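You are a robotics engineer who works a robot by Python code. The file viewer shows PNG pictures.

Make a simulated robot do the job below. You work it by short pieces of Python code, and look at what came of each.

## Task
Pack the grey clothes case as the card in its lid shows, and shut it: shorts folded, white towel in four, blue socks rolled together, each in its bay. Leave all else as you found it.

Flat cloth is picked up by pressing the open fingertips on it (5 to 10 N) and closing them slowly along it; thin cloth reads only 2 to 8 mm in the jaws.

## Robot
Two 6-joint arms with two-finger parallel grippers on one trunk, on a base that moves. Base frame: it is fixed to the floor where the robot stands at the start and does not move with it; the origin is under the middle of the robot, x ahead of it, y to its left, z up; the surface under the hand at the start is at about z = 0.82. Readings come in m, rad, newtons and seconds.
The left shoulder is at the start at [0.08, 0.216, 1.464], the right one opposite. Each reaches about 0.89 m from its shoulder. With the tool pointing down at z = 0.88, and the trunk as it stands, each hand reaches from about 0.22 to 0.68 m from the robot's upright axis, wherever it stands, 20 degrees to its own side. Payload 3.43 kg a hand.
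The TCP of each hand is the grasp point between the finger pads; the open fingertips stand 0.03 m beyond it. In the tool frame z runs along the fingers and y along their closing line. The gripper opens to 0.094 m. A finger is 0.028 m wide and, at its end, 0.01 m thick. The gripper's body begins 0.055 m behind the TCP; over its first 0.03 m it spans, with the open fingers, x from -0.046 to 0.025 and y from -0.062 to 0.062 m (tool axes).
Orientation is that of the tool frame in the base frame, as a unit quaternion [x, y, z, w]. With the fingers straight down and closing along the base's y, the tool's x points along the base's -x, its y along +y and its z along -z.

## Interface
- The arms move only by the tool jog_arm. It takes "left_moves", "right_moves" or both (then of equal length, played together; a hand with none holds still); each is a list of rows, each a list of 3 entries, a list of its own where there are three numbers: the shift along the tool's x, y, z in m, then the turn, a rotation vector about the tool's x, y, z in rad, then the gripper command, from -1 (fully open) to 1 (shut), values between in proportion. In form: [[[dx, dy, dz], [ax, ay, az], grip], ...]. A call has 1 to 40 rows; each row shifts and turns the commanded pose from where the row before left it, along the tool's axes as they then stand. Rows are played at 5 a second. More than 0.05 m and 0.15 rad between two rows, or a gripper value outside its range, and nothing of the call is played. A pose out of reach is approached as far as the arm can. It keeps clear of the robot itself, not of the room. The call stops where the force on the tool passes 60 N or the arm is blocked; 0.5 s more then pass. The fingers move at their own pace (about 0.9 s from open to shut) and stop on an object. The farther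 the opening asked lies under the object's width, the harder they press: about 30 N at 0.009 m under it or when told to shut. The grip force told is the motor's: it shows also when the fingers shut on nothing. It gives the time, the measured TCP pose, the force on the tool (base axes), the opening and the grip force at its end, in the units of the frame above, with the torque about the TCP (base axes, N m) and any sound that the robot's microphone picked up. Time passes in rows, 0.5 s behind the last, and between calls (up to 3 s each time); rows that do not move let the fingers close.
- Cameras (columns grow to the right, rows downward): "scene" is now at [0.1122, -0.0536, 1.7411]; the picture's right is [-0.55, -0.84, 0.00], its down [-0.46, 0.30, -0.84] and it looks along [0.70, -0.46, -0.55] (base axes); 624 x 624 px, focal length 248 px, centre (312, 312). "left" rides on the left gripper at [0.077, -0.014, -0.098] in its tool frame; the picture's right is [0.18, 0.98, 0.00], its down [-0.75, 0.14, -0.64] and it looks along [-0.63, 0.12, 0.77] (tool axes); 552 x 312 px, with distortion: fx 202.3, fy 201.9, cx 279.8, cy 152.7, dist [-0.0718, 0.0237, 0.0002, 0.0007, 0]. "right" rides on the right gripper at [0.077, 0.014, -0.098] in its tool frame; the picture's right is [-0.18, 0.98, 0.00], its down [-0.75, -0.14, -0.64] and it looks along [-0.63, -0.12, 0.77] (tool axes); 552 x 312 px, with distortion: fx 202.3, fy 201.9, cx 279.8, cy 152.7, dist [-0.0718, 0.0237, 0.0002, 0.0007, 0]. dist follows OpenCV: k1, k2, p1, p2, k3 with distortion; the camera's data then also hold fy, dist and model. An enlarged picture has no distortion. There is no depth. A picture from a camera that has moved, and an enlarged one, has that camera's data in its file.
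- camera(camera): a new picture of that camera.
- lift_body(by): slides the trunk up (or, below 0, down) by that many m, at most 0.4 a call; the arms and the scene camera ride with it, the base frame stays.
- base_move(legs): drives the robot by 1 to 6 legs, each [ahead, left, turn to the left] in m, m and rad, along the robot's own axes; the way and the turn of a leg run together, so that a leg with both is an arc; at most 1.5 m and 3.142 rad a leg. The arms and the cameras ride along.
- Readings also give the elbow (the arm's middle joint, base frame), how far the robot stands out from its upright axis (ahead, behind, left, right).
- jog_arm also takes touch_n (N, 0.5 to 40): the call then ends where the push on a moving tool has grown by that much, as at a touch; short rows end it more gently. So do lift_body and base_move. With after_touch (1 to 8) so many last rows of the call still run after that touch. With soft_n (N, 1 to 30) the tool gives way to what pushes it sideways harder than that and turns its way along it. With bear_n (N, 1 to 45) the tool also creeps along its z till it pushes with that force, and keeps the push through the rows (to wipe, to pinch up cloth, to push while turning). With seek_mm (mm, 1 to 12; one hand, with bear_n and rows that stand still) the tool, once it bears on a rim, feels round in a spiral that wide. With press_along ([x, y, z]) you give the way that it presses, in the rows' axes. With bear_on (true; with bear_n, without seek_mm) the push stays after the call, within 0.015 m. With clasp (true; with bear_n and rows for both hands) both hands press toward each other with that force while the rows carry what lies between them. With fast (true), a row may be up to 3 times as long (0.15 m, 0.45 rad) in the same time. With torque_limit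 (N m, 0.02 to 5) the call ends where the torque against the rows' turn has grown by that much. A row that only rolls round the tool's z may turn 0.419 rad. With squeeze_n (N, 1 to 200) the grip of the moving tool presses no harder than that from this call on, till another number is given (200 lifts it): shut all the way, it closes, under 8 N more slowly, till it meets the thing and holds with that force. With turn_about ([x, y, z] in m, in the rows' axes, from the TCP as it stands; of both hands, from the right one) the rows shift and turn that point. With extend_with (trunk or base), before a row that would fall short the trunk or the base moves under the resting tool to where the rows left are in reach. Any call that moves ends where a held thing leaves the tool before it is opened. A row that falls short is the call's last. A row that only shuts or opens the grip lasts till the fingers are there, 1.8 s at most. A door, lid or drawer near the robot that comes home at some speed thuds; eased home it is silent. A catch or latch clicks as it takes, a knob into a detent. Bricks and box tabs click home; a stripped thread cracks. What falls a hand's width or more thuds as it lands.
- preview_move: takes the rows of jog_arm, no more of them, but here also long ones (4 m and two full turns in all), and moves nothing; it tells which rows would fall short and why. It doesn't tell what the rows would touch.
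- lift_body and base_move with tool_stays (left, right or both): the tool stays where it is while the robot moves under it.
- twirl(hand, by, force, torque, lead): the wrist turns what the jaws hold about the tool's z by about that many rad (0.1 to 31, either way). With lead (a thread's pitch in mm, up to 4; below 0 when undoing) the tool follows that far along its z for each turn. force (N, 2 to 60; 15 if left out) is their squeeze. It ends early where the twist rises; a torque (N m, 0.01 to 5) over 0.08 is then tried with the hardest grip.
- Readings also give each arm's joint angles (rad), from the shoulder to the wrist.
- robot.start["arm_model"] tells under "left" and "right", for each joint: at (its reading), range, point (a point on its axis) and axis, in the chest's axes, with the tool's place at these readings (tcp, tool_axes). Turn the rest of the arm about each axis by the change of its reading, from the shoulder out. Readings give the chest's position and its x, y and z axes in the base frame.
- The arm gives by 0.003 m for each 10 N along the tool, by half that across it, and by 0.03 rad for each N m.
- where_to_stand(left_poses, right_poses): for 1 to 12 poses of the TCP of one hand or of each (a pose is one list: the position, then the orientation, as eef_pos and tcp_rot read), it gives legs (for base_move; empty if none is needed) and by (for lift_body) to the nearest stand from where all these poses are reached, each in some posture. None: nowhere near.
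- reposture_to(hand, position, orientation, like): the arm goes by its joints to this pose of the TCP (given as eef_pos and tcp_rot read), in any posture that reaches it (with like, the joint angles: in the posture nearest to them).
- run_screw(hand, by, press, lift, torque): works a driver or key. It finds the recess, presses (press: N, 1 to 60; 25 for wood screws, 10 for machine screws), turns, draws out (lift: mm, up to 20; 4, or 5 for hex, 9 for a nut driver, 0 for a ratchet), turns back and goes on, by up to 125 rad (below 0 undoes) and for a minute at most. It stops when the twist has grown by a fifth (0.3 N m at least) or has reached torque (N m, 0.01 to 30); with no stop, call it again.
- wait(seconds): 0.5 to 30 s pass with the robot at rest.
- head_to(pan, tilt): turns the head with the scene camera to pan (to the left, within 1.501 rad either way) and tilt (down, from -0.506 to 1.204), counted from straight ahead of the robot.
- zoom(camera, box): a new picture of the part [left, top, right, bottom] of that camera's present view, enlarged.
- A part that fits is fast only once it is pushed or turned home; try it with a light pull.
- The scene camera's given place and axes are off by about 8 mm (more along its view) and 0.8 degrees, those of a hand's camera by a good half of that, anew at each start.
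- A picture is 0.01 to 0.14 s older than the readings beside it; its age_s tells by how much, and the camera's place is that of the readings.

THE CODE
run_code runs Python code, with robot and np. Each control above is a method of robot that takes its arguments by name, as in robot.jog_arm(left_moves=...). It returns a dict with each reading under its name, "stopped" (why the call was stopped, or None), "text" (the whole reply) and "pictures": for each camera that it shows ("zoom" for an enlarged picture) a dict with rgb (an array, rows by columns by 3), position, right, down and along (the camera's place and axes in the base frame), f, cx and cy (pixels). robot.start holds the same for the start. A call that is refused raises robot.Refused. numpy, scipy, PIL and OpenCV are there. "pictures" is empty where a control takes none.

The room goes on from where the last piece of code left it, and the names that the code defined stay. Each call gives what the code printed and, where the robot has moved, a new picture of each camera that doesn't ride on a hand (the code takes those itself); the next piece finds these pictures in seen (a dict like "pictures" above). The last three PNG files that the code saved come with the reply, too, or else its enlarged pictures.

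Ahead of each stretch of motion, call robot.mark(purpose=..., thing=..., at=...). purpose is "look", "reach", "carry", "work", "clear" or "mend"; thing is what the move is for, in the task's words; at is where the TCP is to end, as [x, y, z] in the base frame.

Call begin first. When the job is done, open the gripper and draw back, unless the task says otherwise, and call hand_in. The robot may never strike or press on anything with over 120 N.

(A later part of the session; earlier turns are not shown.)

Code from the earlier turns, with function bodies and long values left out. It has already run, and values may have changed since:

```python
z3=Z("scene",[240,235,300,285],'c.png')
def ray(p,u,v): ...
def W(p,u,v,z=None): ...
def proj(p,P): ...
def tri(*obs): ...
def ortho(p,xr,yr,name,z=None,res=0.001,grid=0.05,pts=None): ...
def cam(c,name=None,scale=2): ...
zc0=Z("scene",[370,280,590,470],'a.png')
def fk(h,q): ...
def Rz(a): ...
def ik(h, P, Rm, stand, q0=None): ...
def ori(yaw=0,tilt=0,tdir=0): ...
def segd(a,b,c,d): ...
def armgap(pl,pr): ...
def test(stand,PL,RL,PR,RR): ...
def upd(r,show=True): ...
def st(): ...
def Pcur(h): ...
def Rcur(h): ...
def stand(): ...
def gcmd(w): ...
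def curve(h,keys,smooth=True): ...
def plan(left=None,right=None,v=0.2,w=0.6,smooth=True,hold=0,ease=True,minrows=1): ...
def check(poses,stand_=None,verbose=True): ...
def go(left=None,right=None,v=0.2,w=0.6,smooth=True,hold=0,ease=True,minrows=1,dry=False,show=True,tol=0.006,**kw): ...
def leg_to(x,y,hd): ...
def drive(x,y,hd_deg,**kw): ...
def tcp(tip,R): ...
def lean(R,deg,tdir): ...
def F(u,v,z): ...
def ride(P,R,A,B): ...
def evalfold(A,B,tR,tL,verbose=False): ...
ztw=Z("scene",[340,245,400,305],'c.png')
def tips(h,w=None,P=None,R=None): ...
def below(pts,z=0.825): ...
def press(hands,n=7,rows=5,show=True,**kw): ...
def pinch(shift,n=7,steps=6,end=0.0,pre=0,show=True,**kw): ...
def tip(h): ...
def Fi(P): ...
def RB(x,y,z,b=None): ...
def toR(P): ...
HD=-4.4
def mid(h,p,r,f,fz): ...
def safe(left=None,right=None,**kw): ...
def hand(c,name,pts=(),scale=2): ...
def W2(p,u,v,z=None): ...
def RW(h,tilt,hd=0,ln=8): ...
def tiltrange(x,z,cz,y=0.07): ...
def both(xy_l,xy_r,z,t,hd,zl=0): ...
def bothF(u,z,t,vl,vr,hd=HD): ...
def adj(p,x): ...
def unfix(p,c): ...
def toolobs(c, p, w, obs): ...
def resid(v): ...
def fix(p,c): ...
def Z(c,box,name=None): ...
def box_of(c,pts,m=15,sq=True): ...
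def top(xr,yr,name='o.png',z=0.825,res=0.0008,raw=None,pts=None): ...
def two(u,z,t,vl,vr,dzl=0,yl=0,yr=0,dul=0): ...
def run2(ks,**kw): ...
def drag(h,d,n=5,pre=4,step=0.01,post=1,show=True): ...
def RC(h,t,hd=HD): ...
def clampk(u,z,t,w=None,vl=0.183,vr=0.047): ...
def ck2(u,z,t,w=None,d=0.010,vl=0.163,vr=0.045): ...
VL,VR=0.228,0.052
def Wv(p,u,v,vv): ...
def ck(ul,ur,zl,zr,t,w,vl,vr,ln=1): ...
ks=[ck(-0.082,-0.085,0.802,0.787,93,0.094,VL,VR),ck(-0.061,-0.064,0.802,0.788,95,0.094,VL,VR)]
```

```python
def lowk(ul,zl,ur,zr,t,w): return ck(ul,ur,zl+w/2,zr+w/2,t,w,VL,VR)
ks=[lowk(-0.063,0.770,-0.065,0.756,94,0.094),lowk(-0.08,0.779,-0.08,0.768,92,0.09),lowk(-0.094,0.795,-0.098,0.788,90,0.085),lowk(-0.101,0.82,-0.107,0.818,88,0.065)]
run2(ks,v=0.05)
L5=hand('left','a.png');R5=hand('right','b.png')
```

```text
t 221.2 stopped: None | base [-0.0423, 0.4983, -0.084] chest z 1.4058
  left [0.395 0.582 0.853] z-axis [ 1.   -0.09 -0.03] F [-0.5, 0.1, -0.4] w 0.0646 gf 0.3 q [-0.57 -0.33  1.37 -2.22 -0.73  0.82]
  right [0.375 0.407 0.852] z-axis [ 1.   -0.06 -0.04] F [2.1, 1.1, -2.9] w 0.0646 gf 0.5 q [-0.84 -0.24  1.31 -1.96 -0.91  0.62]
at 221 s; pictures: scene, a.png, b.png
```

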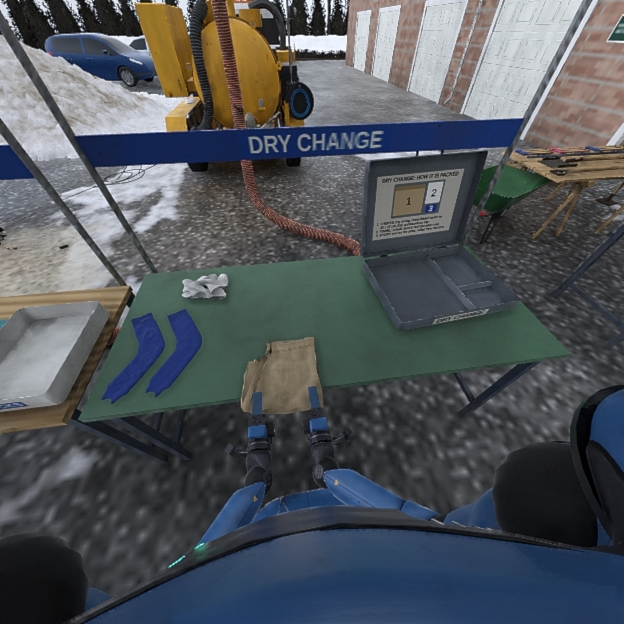

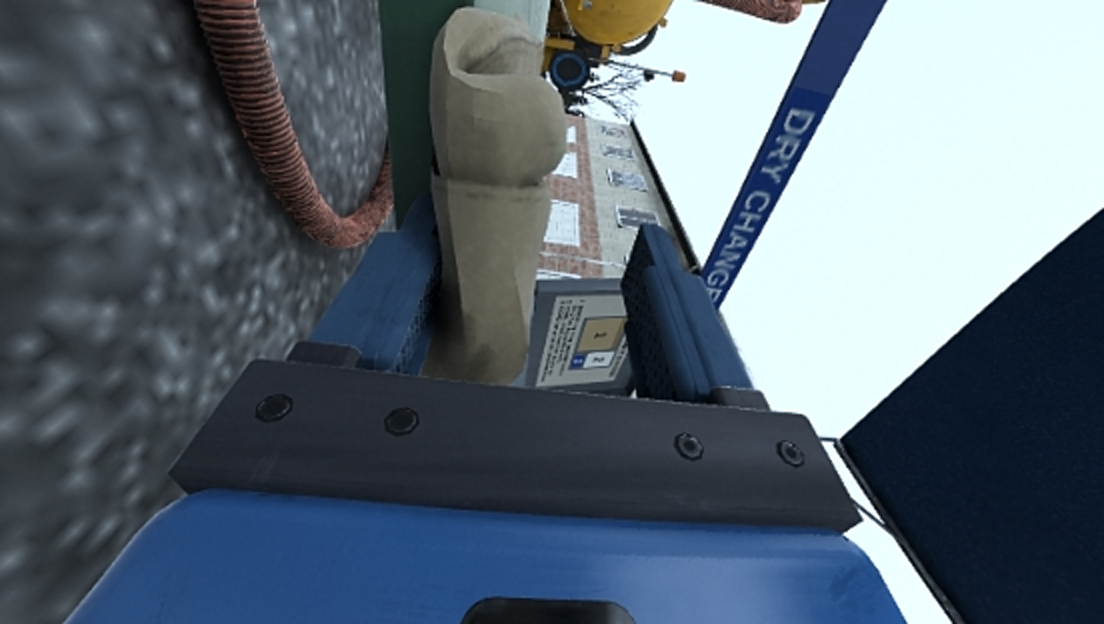

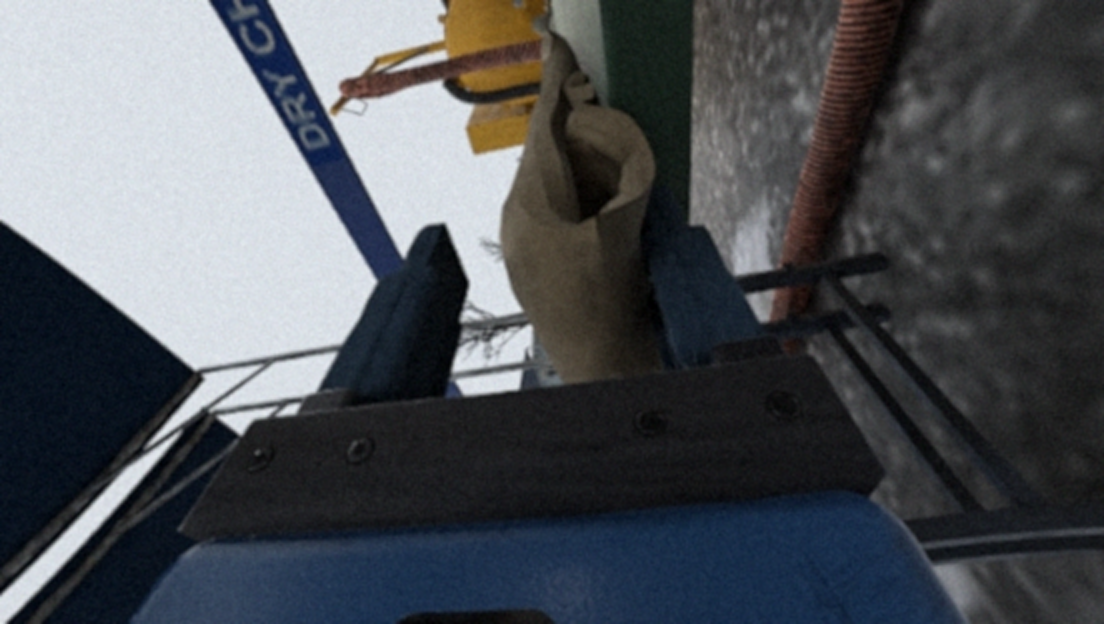

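```python
z7=top((0.3,0.7),(0.3,0.7),'b.png',0.838,res=0.0006,pts=[tips('left')[0],tips('right')[0]])
print([Fi(t) for t in tips('left')],[Fi(t) for t in tips('right')])
```

```text
[array([-0.102,  0.227,  0.82 ]), array([-0.1  ,  0.227,  0.885])] [array([-0.106,  0.052,  0.883]), array([-0.109,  0.052,  0.818])]
at 221 s; pictures: b.png
```

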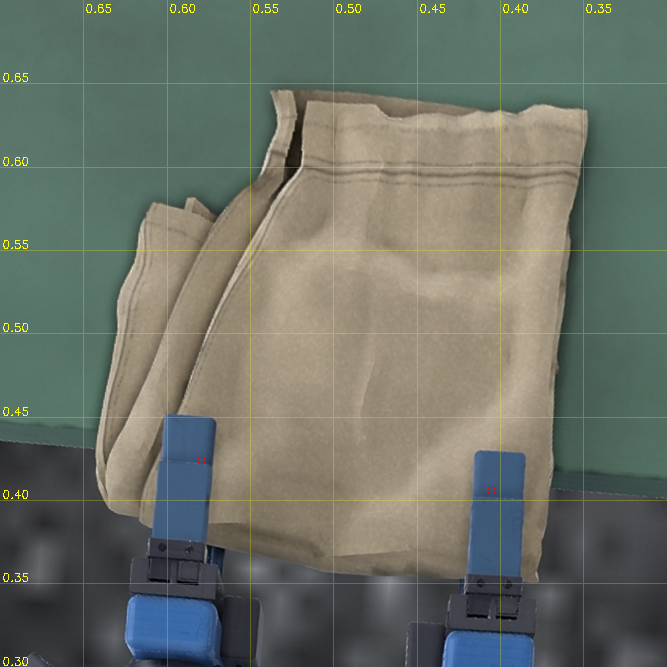

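```python
ks=[ck(-0.100,-0.107,0.836,0.836,88,0.028,VL,VR),ck(-0.100,-0.107,0.832,0.832,88,0.0,VL,VR)]
run2(ks,v=0.04,hold=3,ease=False,minrows=5)
L5=hand('left','a.png');R5=hand('right','b.png')
# bay 1 outline from the earlier views
zc=fix(zc0,'scene')
print([W(zc,*q,0.88) for q in [(105,102),(37,312),(514,226),(564,524)]],[W(zc,*q,0.868) for q in[(344,187),(343,438),(345,338),(526,404)]])
zc2=top((0.55,1.1),(-0.65,0.05),'c.png',0.875,res=0.001)
```

```text
t 222.9 stopped: None | base [-0.0424, 0.4983, -0.084] chest z 1.4058
  left [0.396 0.583 0.833] z-axis [ 1.   -0.09 -0.04] F [-2.8, 1.5, 1.9] w 0.0125 gf 28.2 q [-0.56 -0.3   1.28 -2.26 -0.75  0.87]
  right [0.376 0.406 0.833] z-axis [ 1.   -0.06 -0.03] F [2.1, 1.5, 1.4] w 0.015 gf 27.2 q [-0.83 -0.2   1.2  -2.02 -0.94  0.72]
[array([ 1.012, -0.004,  0.88 ]), array([ 0.594, -0.005,  0.88 ]), array([ 1.018, -0.572,  0.88 ]), array([ 0.598, -0.57 ,  0.88 ])] [array([ 1.002, -0.362,  0.868]), array([ 0.601, -0.366,  0.868]), array([ 0.737, -0.366,  0.868]), array([ 0.739, -0.56 ,  0.868])]
at 223 s; pictures: scene, a.png, b.png, c.png
```

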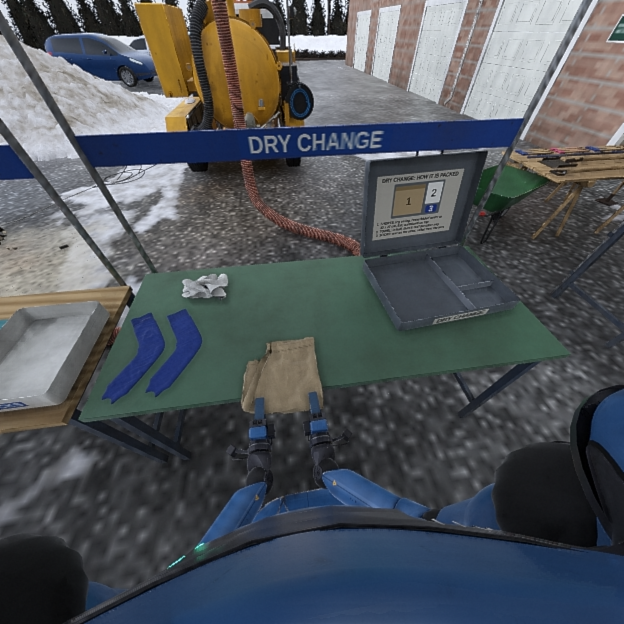

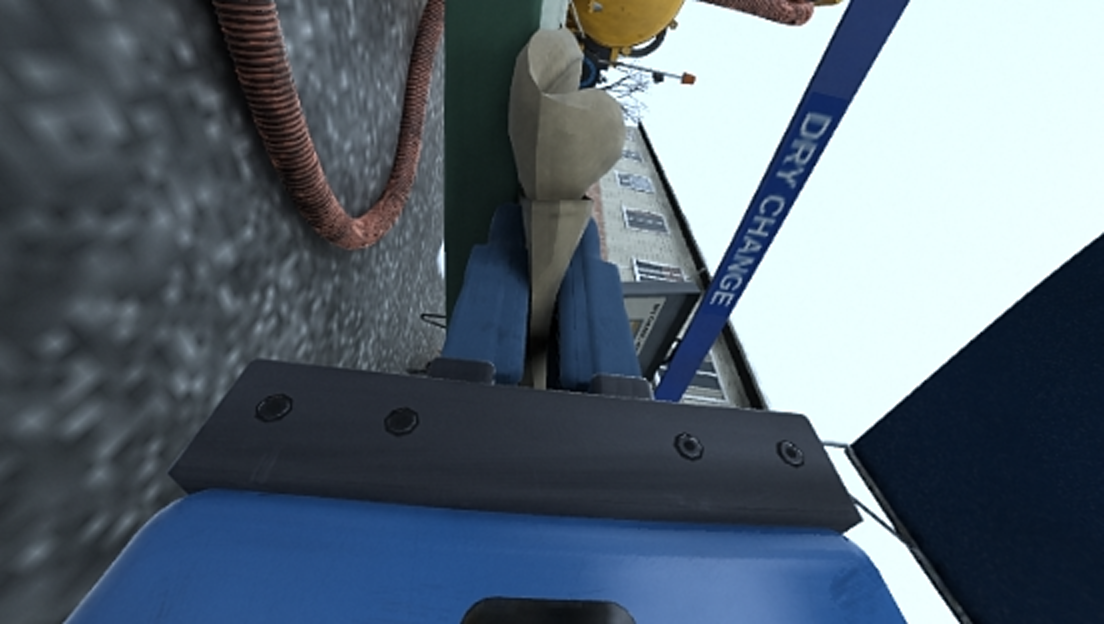

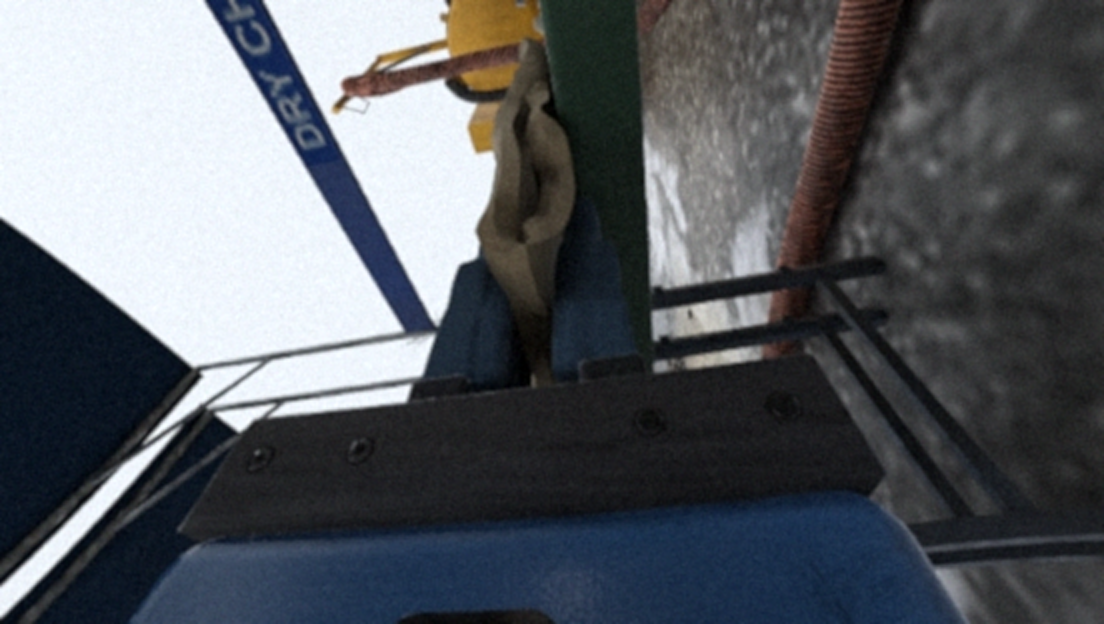

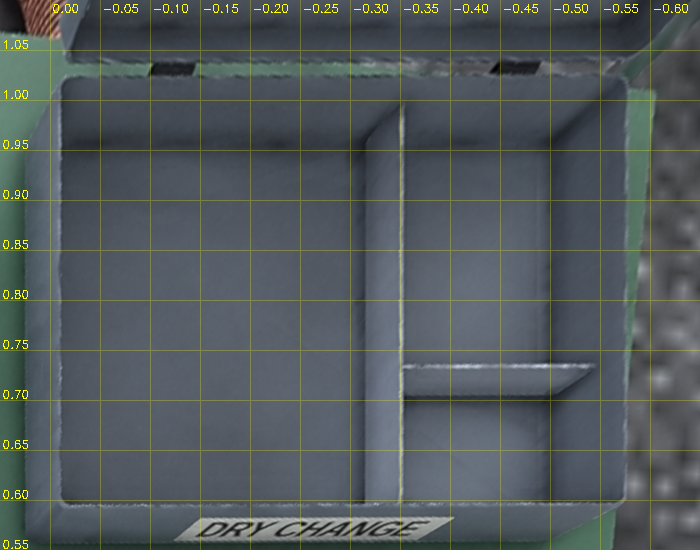

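```python
robot.mark(purpose="carry",thing="shorts",at=[0.71,-0.207,0.875])
ks=[ck(-0.095,-0.102,0.93,0.93,80,None,VL-0.005,VR-0.005,3),ck(-0.02,-0.025,1.07,1.07,62,None,0.205,0.027,5),ck(0.2,0.2,1.165,1.165,55,None,0.17,-0.01,5)]
go([k[0] for k in ks],[k[1] for k in ks],dry=True,v=0.15)
run2(ks,v=0.15,w=0.5)
L5=hand('left','a.png');z7=Z('scene',[230,230,400,400],'b.png')
```

```text
left rows 20 max err 0.000 at 0 min elbow z 1.04 max dq 0.34 end q [-0.26  0.6   1.65 -0.14 -1.3  -1.38]
right rows 20 max err 0.000 at 11 min elbow z 1.04 max dq 0.26 end q [-0.16  0.58  1.69 -0.04 -1.31 -1.47]
min arm gap 0.18 at 0
every row is in reach
t 227.5 stopped: None | base [-0.0424, 0.4983, -0.084] chest z 1.4058
  left [0.694 0.502 1.183] z-axis [ 0.81 -0.15 -0.56] F [-4.8, -1.2, -1.0] w 0.0122 gf 26.4 q [-0.27  0.6   1.65 -0.14 -1.29 -1.38]
  right [0.683 0.32  1.182] z-axis [ 0.82  0.02 -0.57] F [2.6, 1.8, -4.2] w 0.0131 gf 29.2 q [-0.16  0.58  1.69 -0.04 -1.3  -1.47]
at 228 s; pictures: scene, a.png, b.png
```

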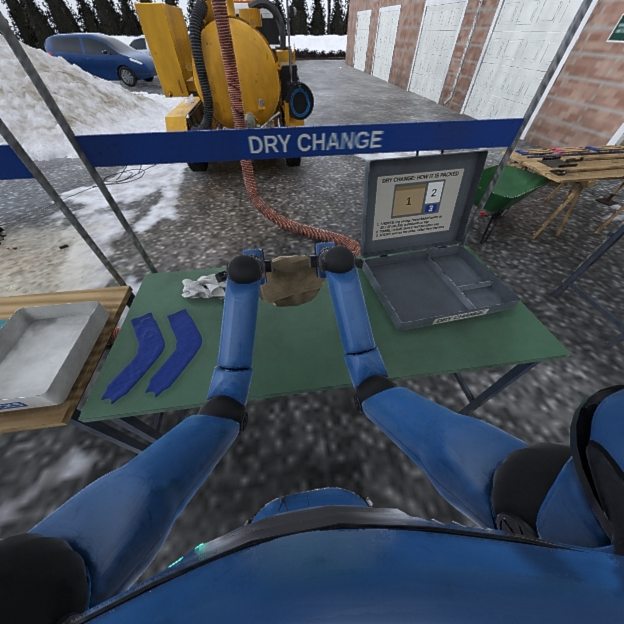

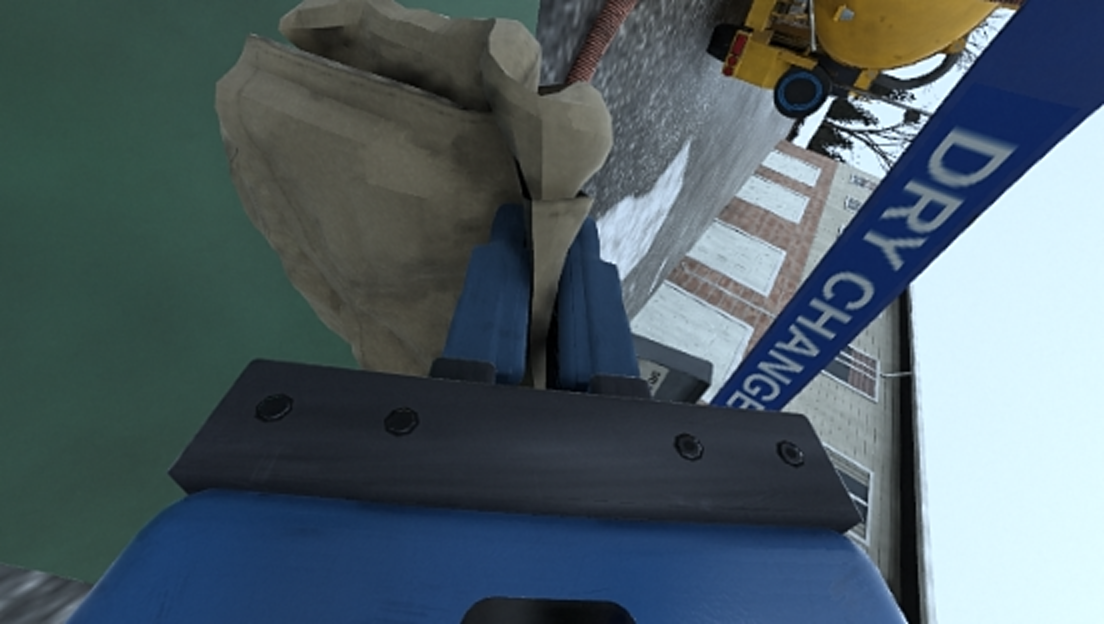

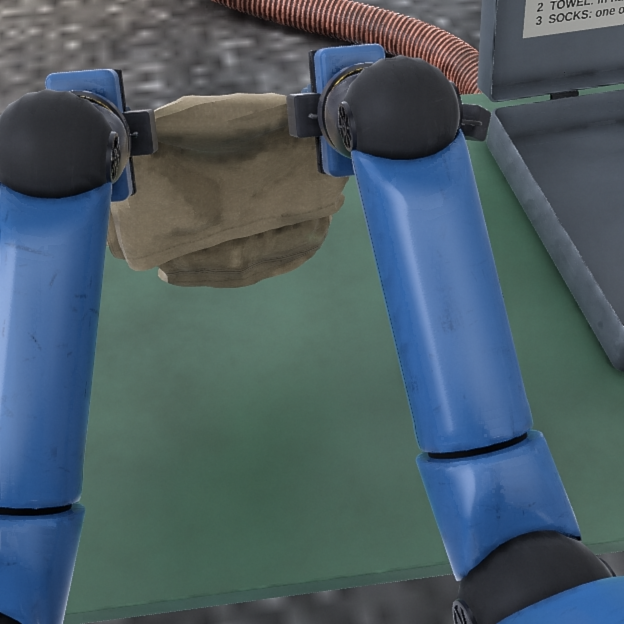

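```python
drive(0.16,-0.181,0)
print(tip('left'),tip('right'))
L5=hand('left','a.png');R5=hand('right','c.png');z7=Z('scene',[190,190,440,440],'b.png')
```

```text
t 235.2 stopped: None | base [0.1562, -0.1684, 0.004] chest z 1.4058
  left [ 0.895 -0.102  1.183] z-axis [ 0.82 -0.08 -0.57] F [-2.8, 0.3, -0.5] w 0.0122 gf 27.1 q [-0.27  0.6   1.65 -0.14 -1.29 -1.38]
  right [ 0.899 -0.285  1.182] z-axis [ 0.82  0.09 -0.57] F [1.6, 1.2, -2.2] w 0.0131 gf 28.7 q [-0.16  0.58  1.69 -0.04 -1.31 -1.47]
[ 0.919 -0.105  1.166] [ 0.923 -0.282  1.165]
at 236 s; pictures: scene, a.png, c.png, b.png
```

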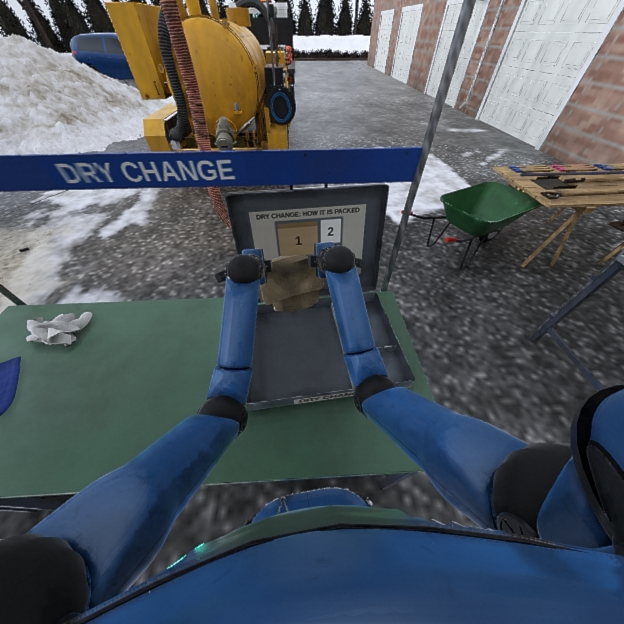

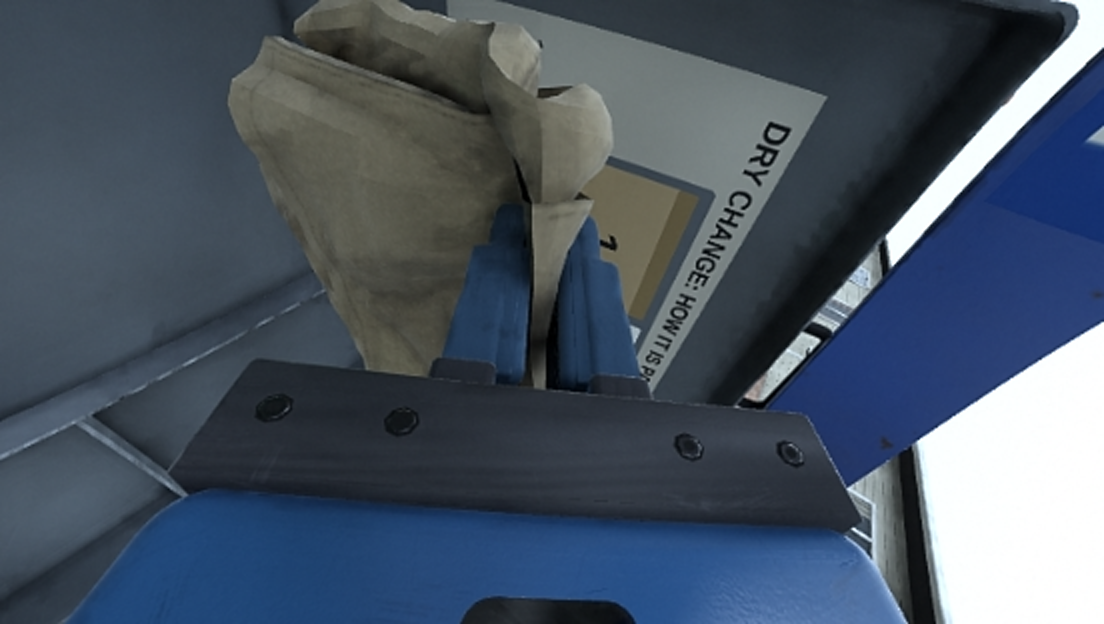

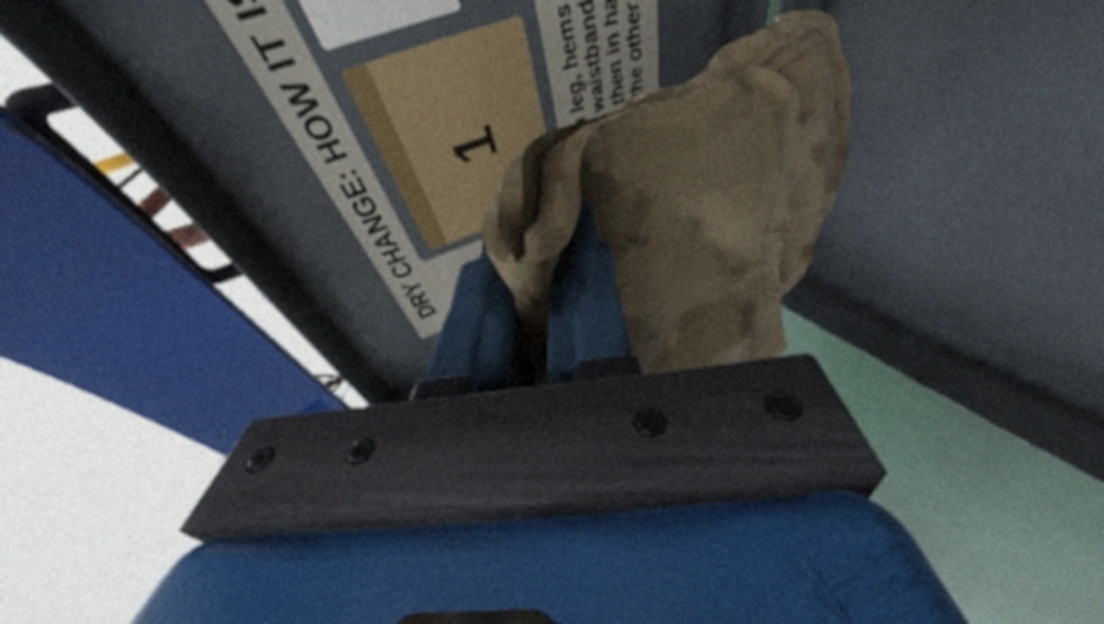

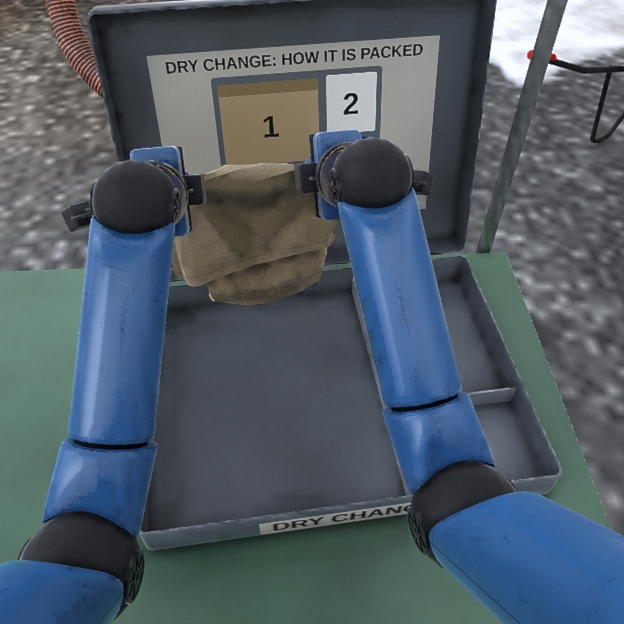

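```python
def bk(x,z,t,w=None,yl=-0.117,yr=-0.297,ln=4,dxl=0.0):
    a=RW('left',t,0,ln);c=RW('right',t,0,ln)
    return (tcp([x+dxl,yl,z],a),a,w),(tcp([x,yr,z],c),c,w)
ks=[bk(0.955,1.10,54),bk(0.94,1.045,52),bk(0.85,0.955,48),bk(0.775,0.885,42),bk(0.728,0.842,38,dxl=-0.004)]
go([k[0] for k in ks],[k[1] for k in ks],dry=True,v=0.11)
run2(ks,v=0.11)
L5=hand('left','a.png');R5=hand('right','c.png');z7=top((0.55,1.1),(-0.5,0.05),'b.png',0.835,res=0.001)
```

```text
left rows 22 max err 0.000 at 0 min elbow z 1.05 max dq 0.09 end q [-0.41  0.05  1.57 -0.21 -0.99 -1.13]
right rows 22 max err 0.000 at 0 min elbow z 1.04 max dq 0.07 end q [-0.2  -0.01  1.64 -0.06 -0.97 -1.38]
min arm gap 0.18 at 0
every row is in reach
t 240.8 stopped: None | base [0.1563, -0.1689, 0.004] chest z 1.4058
  left [ 0.706 -0.116  0.866] z-axis [ 0.62 -0.06 -0.79] F [-1.5, 1.0, 1.1] w 0.0118 gf 26.4 q [-0.41  0.04  1.59 -0.22 -1.   -1.13]
  right [ 0.709 -0.301  0.866] z-axis [ 0.62  0.07 -0.78] F [3.4, 1.4, -0.3] w 0.0128 gf 29.4 q [-0.21 -0.02  1.66 -0.08 -0.97 -1.36]
at 241 s; pictures: scene, a.png, c.png, b.png
```

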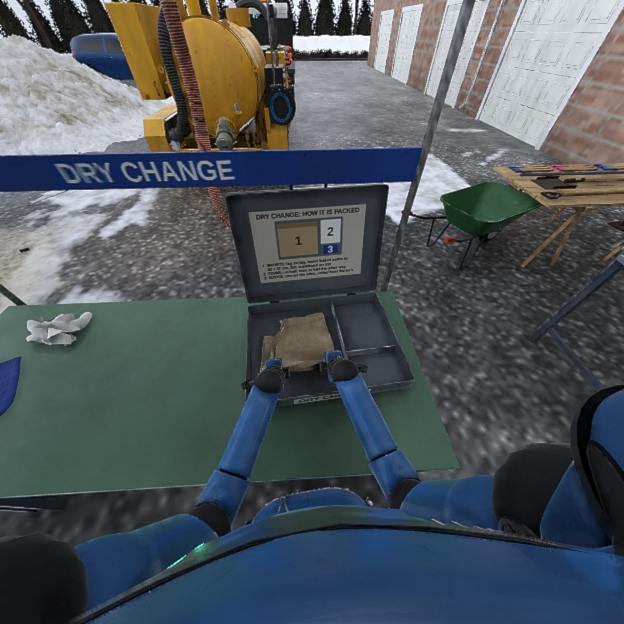

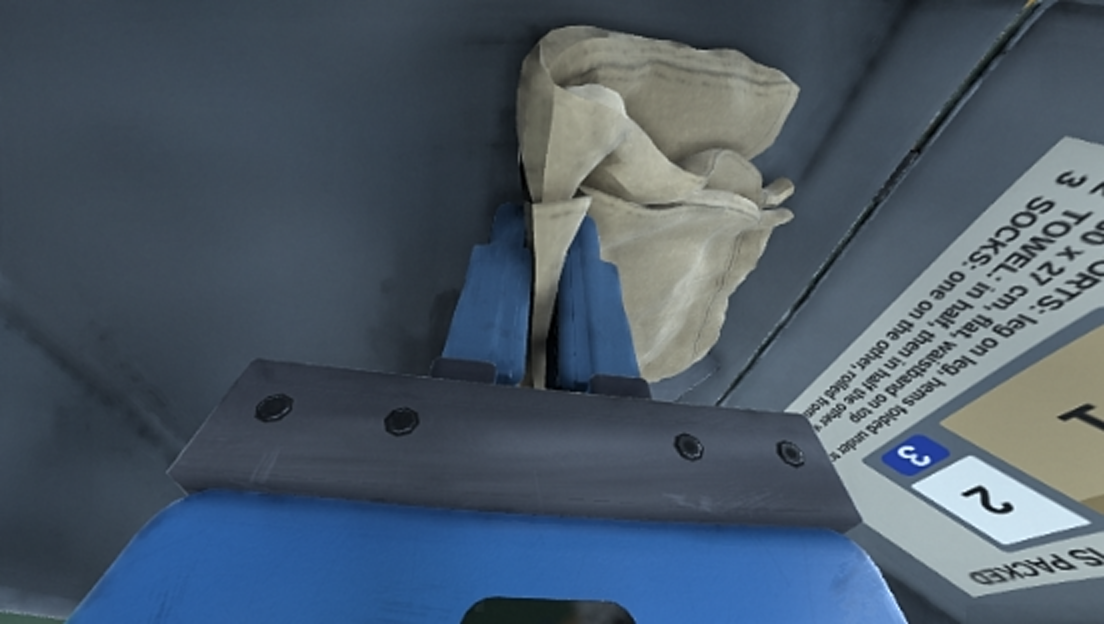

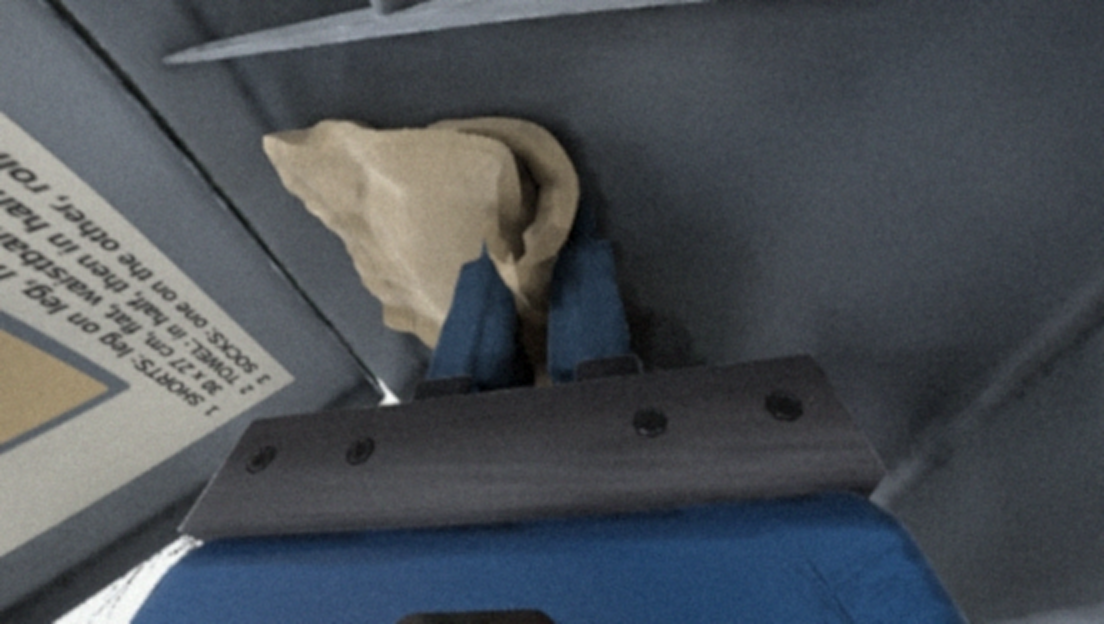

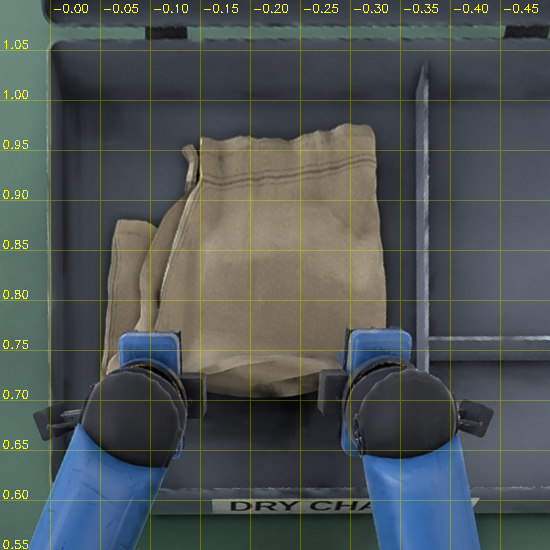

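```python
robot.mark(purpose="clear",thing="shorts",at=[0.6,-0.2,1.0])
ks=[bk(0.736,0.849,38,0.04,dxl=-0.004),bk(0.695,0.882,36,0.05,dxl=-0.004),bk(0.655,0.925,34,0.055),bk(0.60,0.99,30,0.07,yl=-0.03,yr=-0.36)]
run2(ks,v=0.1)
L5=hand('left','a.png');R5=hand('right','c.png');z7=top((0.55,1.1),(-0.5,0.05),'b.png',0.838,res=0.0008)
```

```text
t 244.6 stopped: None | base [0.1563, -0.1689, 0.004] chest z 1.4058
  left [ 0.585 -0.027  1.015] z-axis [ 0.5  -0.08 -0.86] F [-3.5, 0.5, 1.1] w 0.0704 gf 0.0 q [-0.22 -0.19  2.36 -0.04 -1.64 -1.39]
  right [ 0.587 -0.364  1.016] z-axis [ 0.49  0.08 -0.87] F [0.5, 1.2, 0.0] w 0.0698 gf 0.1 q [-0.03 -0.2   2.38  0.06 -1.66 -1.54]
at 245 s; pictures: scene, a.png, c.png, b.png
```

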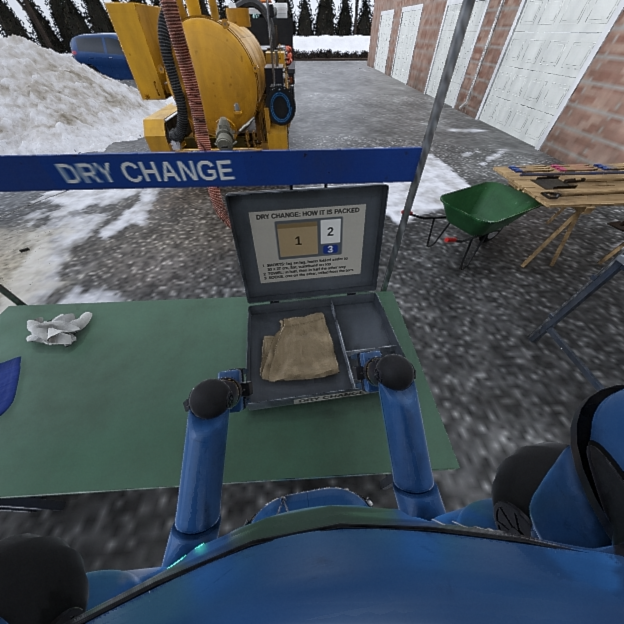

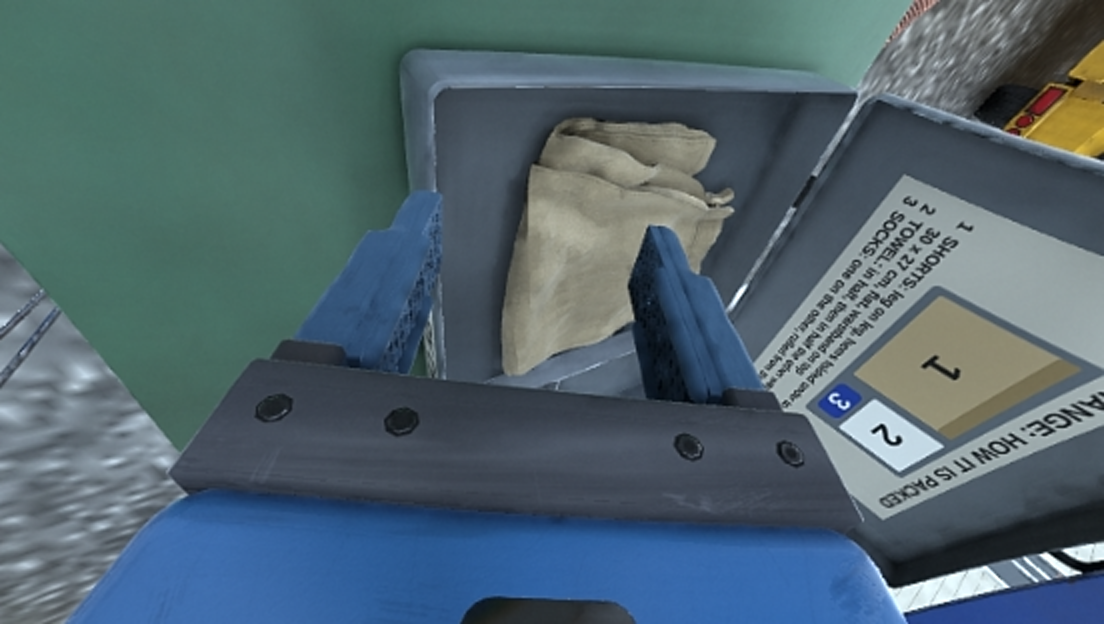

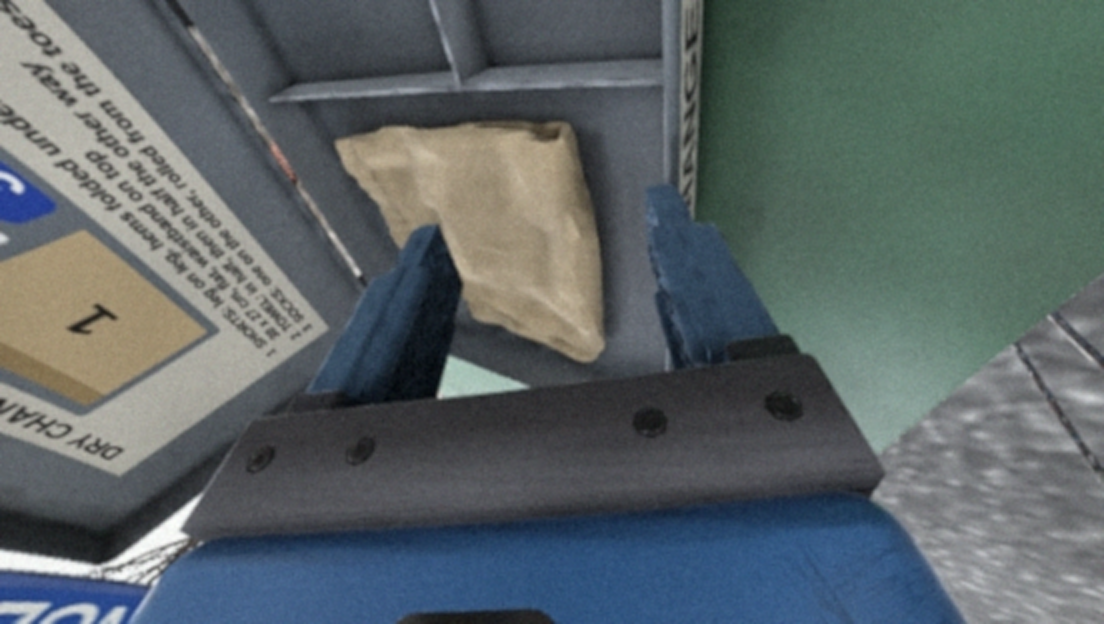

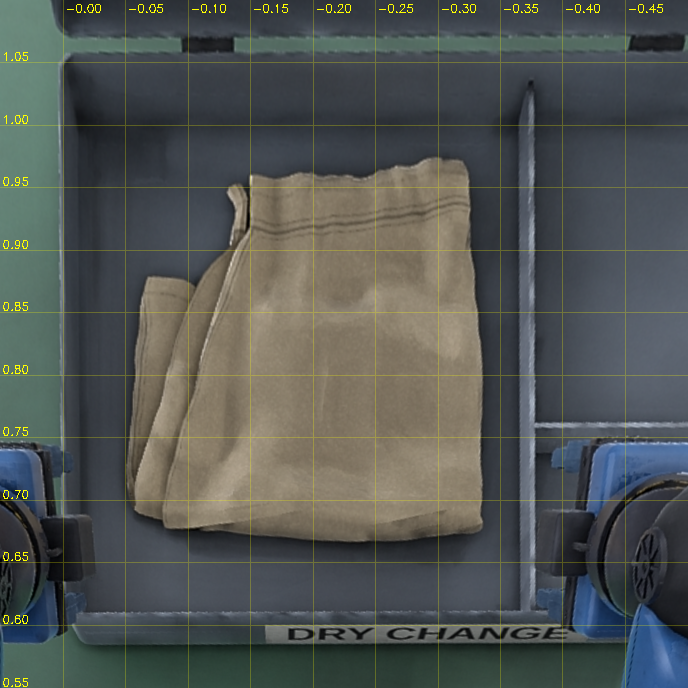

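```python
robot.mark(purpose="reach",thing="white towel",at=[1.02,0.70,0.87])
drive(0.23,0.60,15)
zT=top((0.88,1.2),(0.6,1.0),'b.png',0.84,res=0.0005,raw='a.png')
R6=hand('right','c.png');L6=hand('left',None)
```

```text
t 249.2 stopped: None | base [0.2378, 0.5971, 0.245] chest z 1.4058
  left [0.617 0.84  1.015] z-axis [ 0.5   0.05 -0.86] F [-0.2, -0.5, 0.5] w 0.0704 gf 0.0 q [-0.23 -0.19  2.36 -0.04 -1.64 -1.38]
  right [0.699 0.514 1.017] z-axis [ 0.46  0.19 -0.87] F [1.1, 0.5, 1.0] w 0.0698 gf 0.0 q [-0.03 -0.2   2.38  0.06 -1.66 -1.54]
at 249 s; pictures: scene, a.png, b.png, c.png
```

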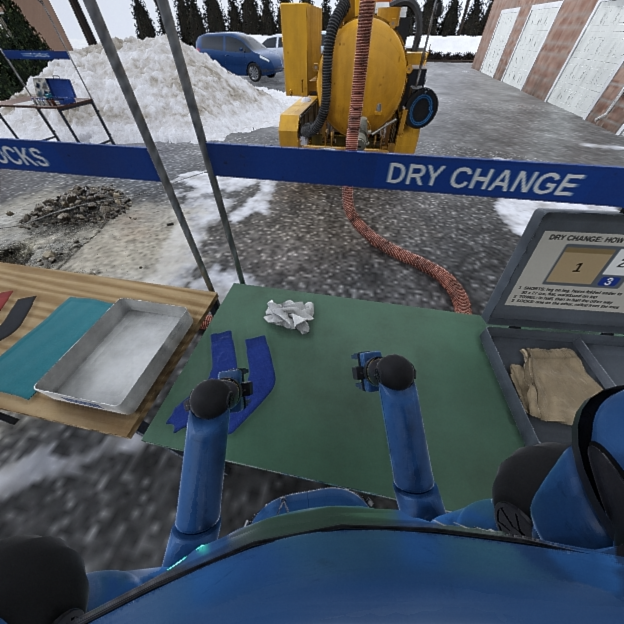

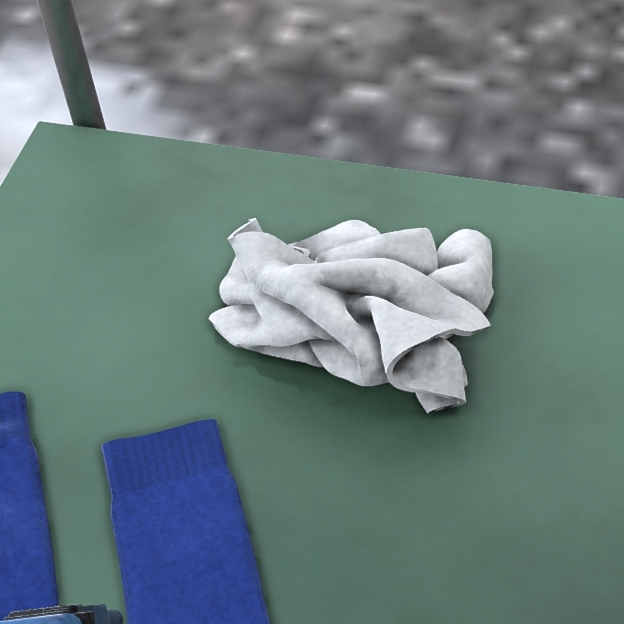

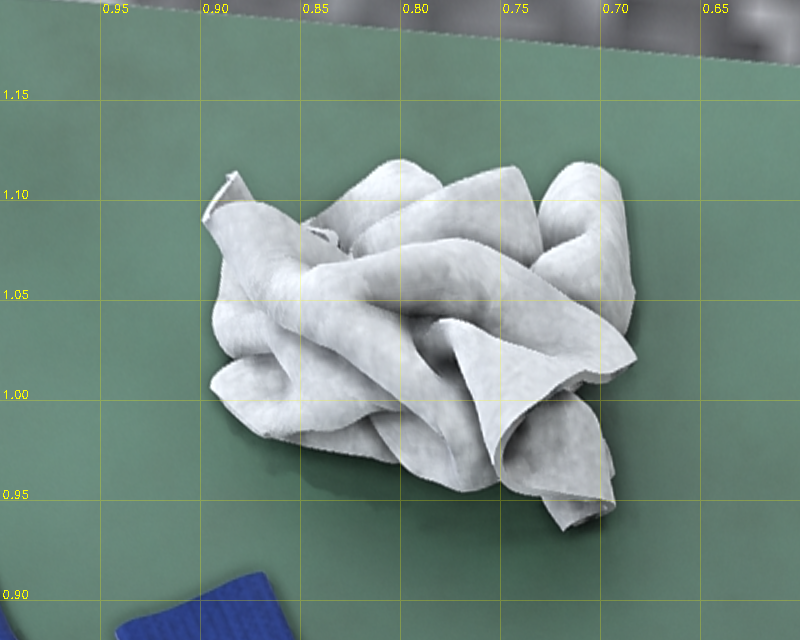

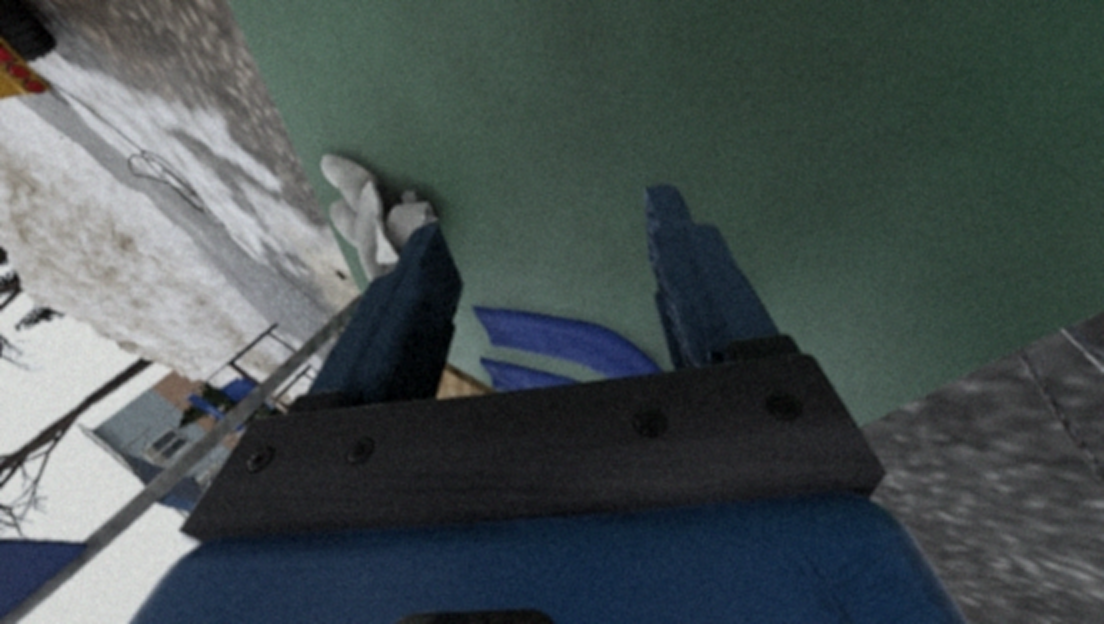

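```python
z3c=fix(z3,'scene');ztc=fix(ztw,'scene')
cA,e=tri((zT,490,324),(z3c,428,372),(ztc,403,399));print('corner',cA,e)
print('edge dip',tri((zT,455,331),(z3c,358,352),(ztc,335,352)))
print('peak',tri((zT,366,297),(z3c,268,286),(ztc,283,253)))
print('far corner',tri((zT,255,219),(z3c,214,187),(ztc,306,137)))
print('near lobe',tri((zT,466,402),(z3c,348,455),(ztc,277,447)))
print('ridge',tri((zT,372,259),(z3c,290,245),(ztc,330,225)))
zR=Z('right',[140,60,240,150],'a.png')
```

```text
corner [1.016 0.682 0.848] [0.0004670612613872922, 0.0009942876138826127, 0.00086480922297984]
edge dip (array([0.985, 0.704, 0.875]), [0.0009903596920246788, 0.0011128921432839102, 0.00045466509840196316])
peak (array([1.004, 0.771, 0.883]), [0.0007474822049984903, 0.001455575304676398, 0.0008223820310298087])
far corner (array([1.107, 0.879, 0.849]), [0.0015911742850617523, 0.0025706397284983814, 0.0020809090273966988])
near lobe (array([0.949, 0.693, 0.837]), [0.00019996356560205483, 0.0005674925449224994, 0.0007599632961442888])
ridge (array([1.031, 0.771, 0.892]), [0.0009455882197653298, 0.0018151464326293877, 0.0021373029023210124])
at 249 s; pictures: a.png
```

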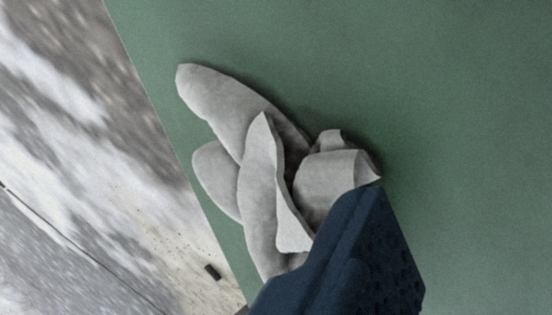

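```python
Rt=lean(ori(88),28,35)
P=[0.998,0.685,0.925]
go(None,[(tcp(P,Rt),Rt,0.05)],dry=True)
test((*stand()[:3],1.33),Pcur('left')-[0,0,0.075],Rcur('left'),tcp([1.008,0.697,0.85],Rt),Rt)
test((*stand()[:3],1.33),Pcur('left')-[0,0,0.075],Rcur('left'),tcp([1.008,0.697,0.85],lean(ori(88),32,55)),lean(ori(88),32,55))
```

```text
right rows 10 max err 0.000 at 7 min elbow z 1.04 max dq 0.23 end q [-0.13  0.7   0.92  0.12 -1.15 -1.18]
min arm gap 0.32 at 3
every row is in reach
(0.2378, 0.5971, 0.245, 1.33) errL 0.000 errR 0.000 gap 0.33 elbow z 0.97 1.09
    [-0.224 -0.19   0.     2.363 -0.035 -1.643 -1.385] [-0.145  0.764  0.     0.808  0.116 -1.096 -1.174]
(0.2378, 0.5971, 0.245, 1.33) errL 0.000 errR 0.000 gap 0.35 elbow z 0.97 1.1
    [-0.224 -0.19   0.     2.363 -0.035 -1.643 -1.385] [-0.073  0.792  0.     0.729  0.367 -1.086 -1.318]
at 249 s; pictures: scene
```

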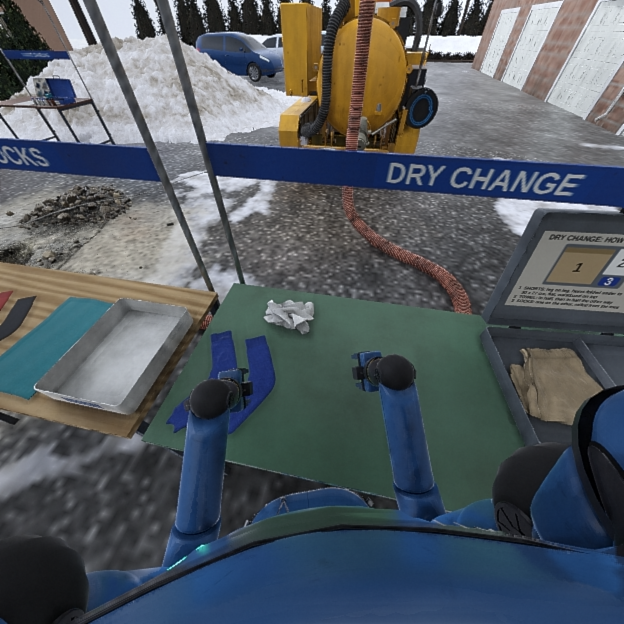

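```python
Rt=lean(ori(88),32,55)
safe(None,[(tcp([1.003,0.68,0.975],Rt),Rt,0.05)],v=0.22,show=False)
upd(robot.lift_body(by=-0.075))
R6=hand('right','a.png',[cA,[0.985,0.704,0.875]]);zR=Z('right',[190,20,370,190],'b.png')
```

```text
t 253.1 stopped: None | base [0.2379, 0.597, 0.245] chest z 1.3302
  left [0.617 0.84  0.94 ] z-axis [ 0.5   0.05 -0.86] F [-2.7, -0.7, -0.7] w 0.0704 gf 0.0 q [-0.23 -0.19  2.36 -0.04 -1.65 -1.39]
  right [0.994 0.666 0.927] z-axis [ 0.3   0.44 -0.85] F [1.9, 3.4, -0.5] w 0.0499 gf 0.1 q [-0.04  0.73  1.    0.35 -1.3  -1.26]
at 253 s; pictures: scene, a.png, b.png
```

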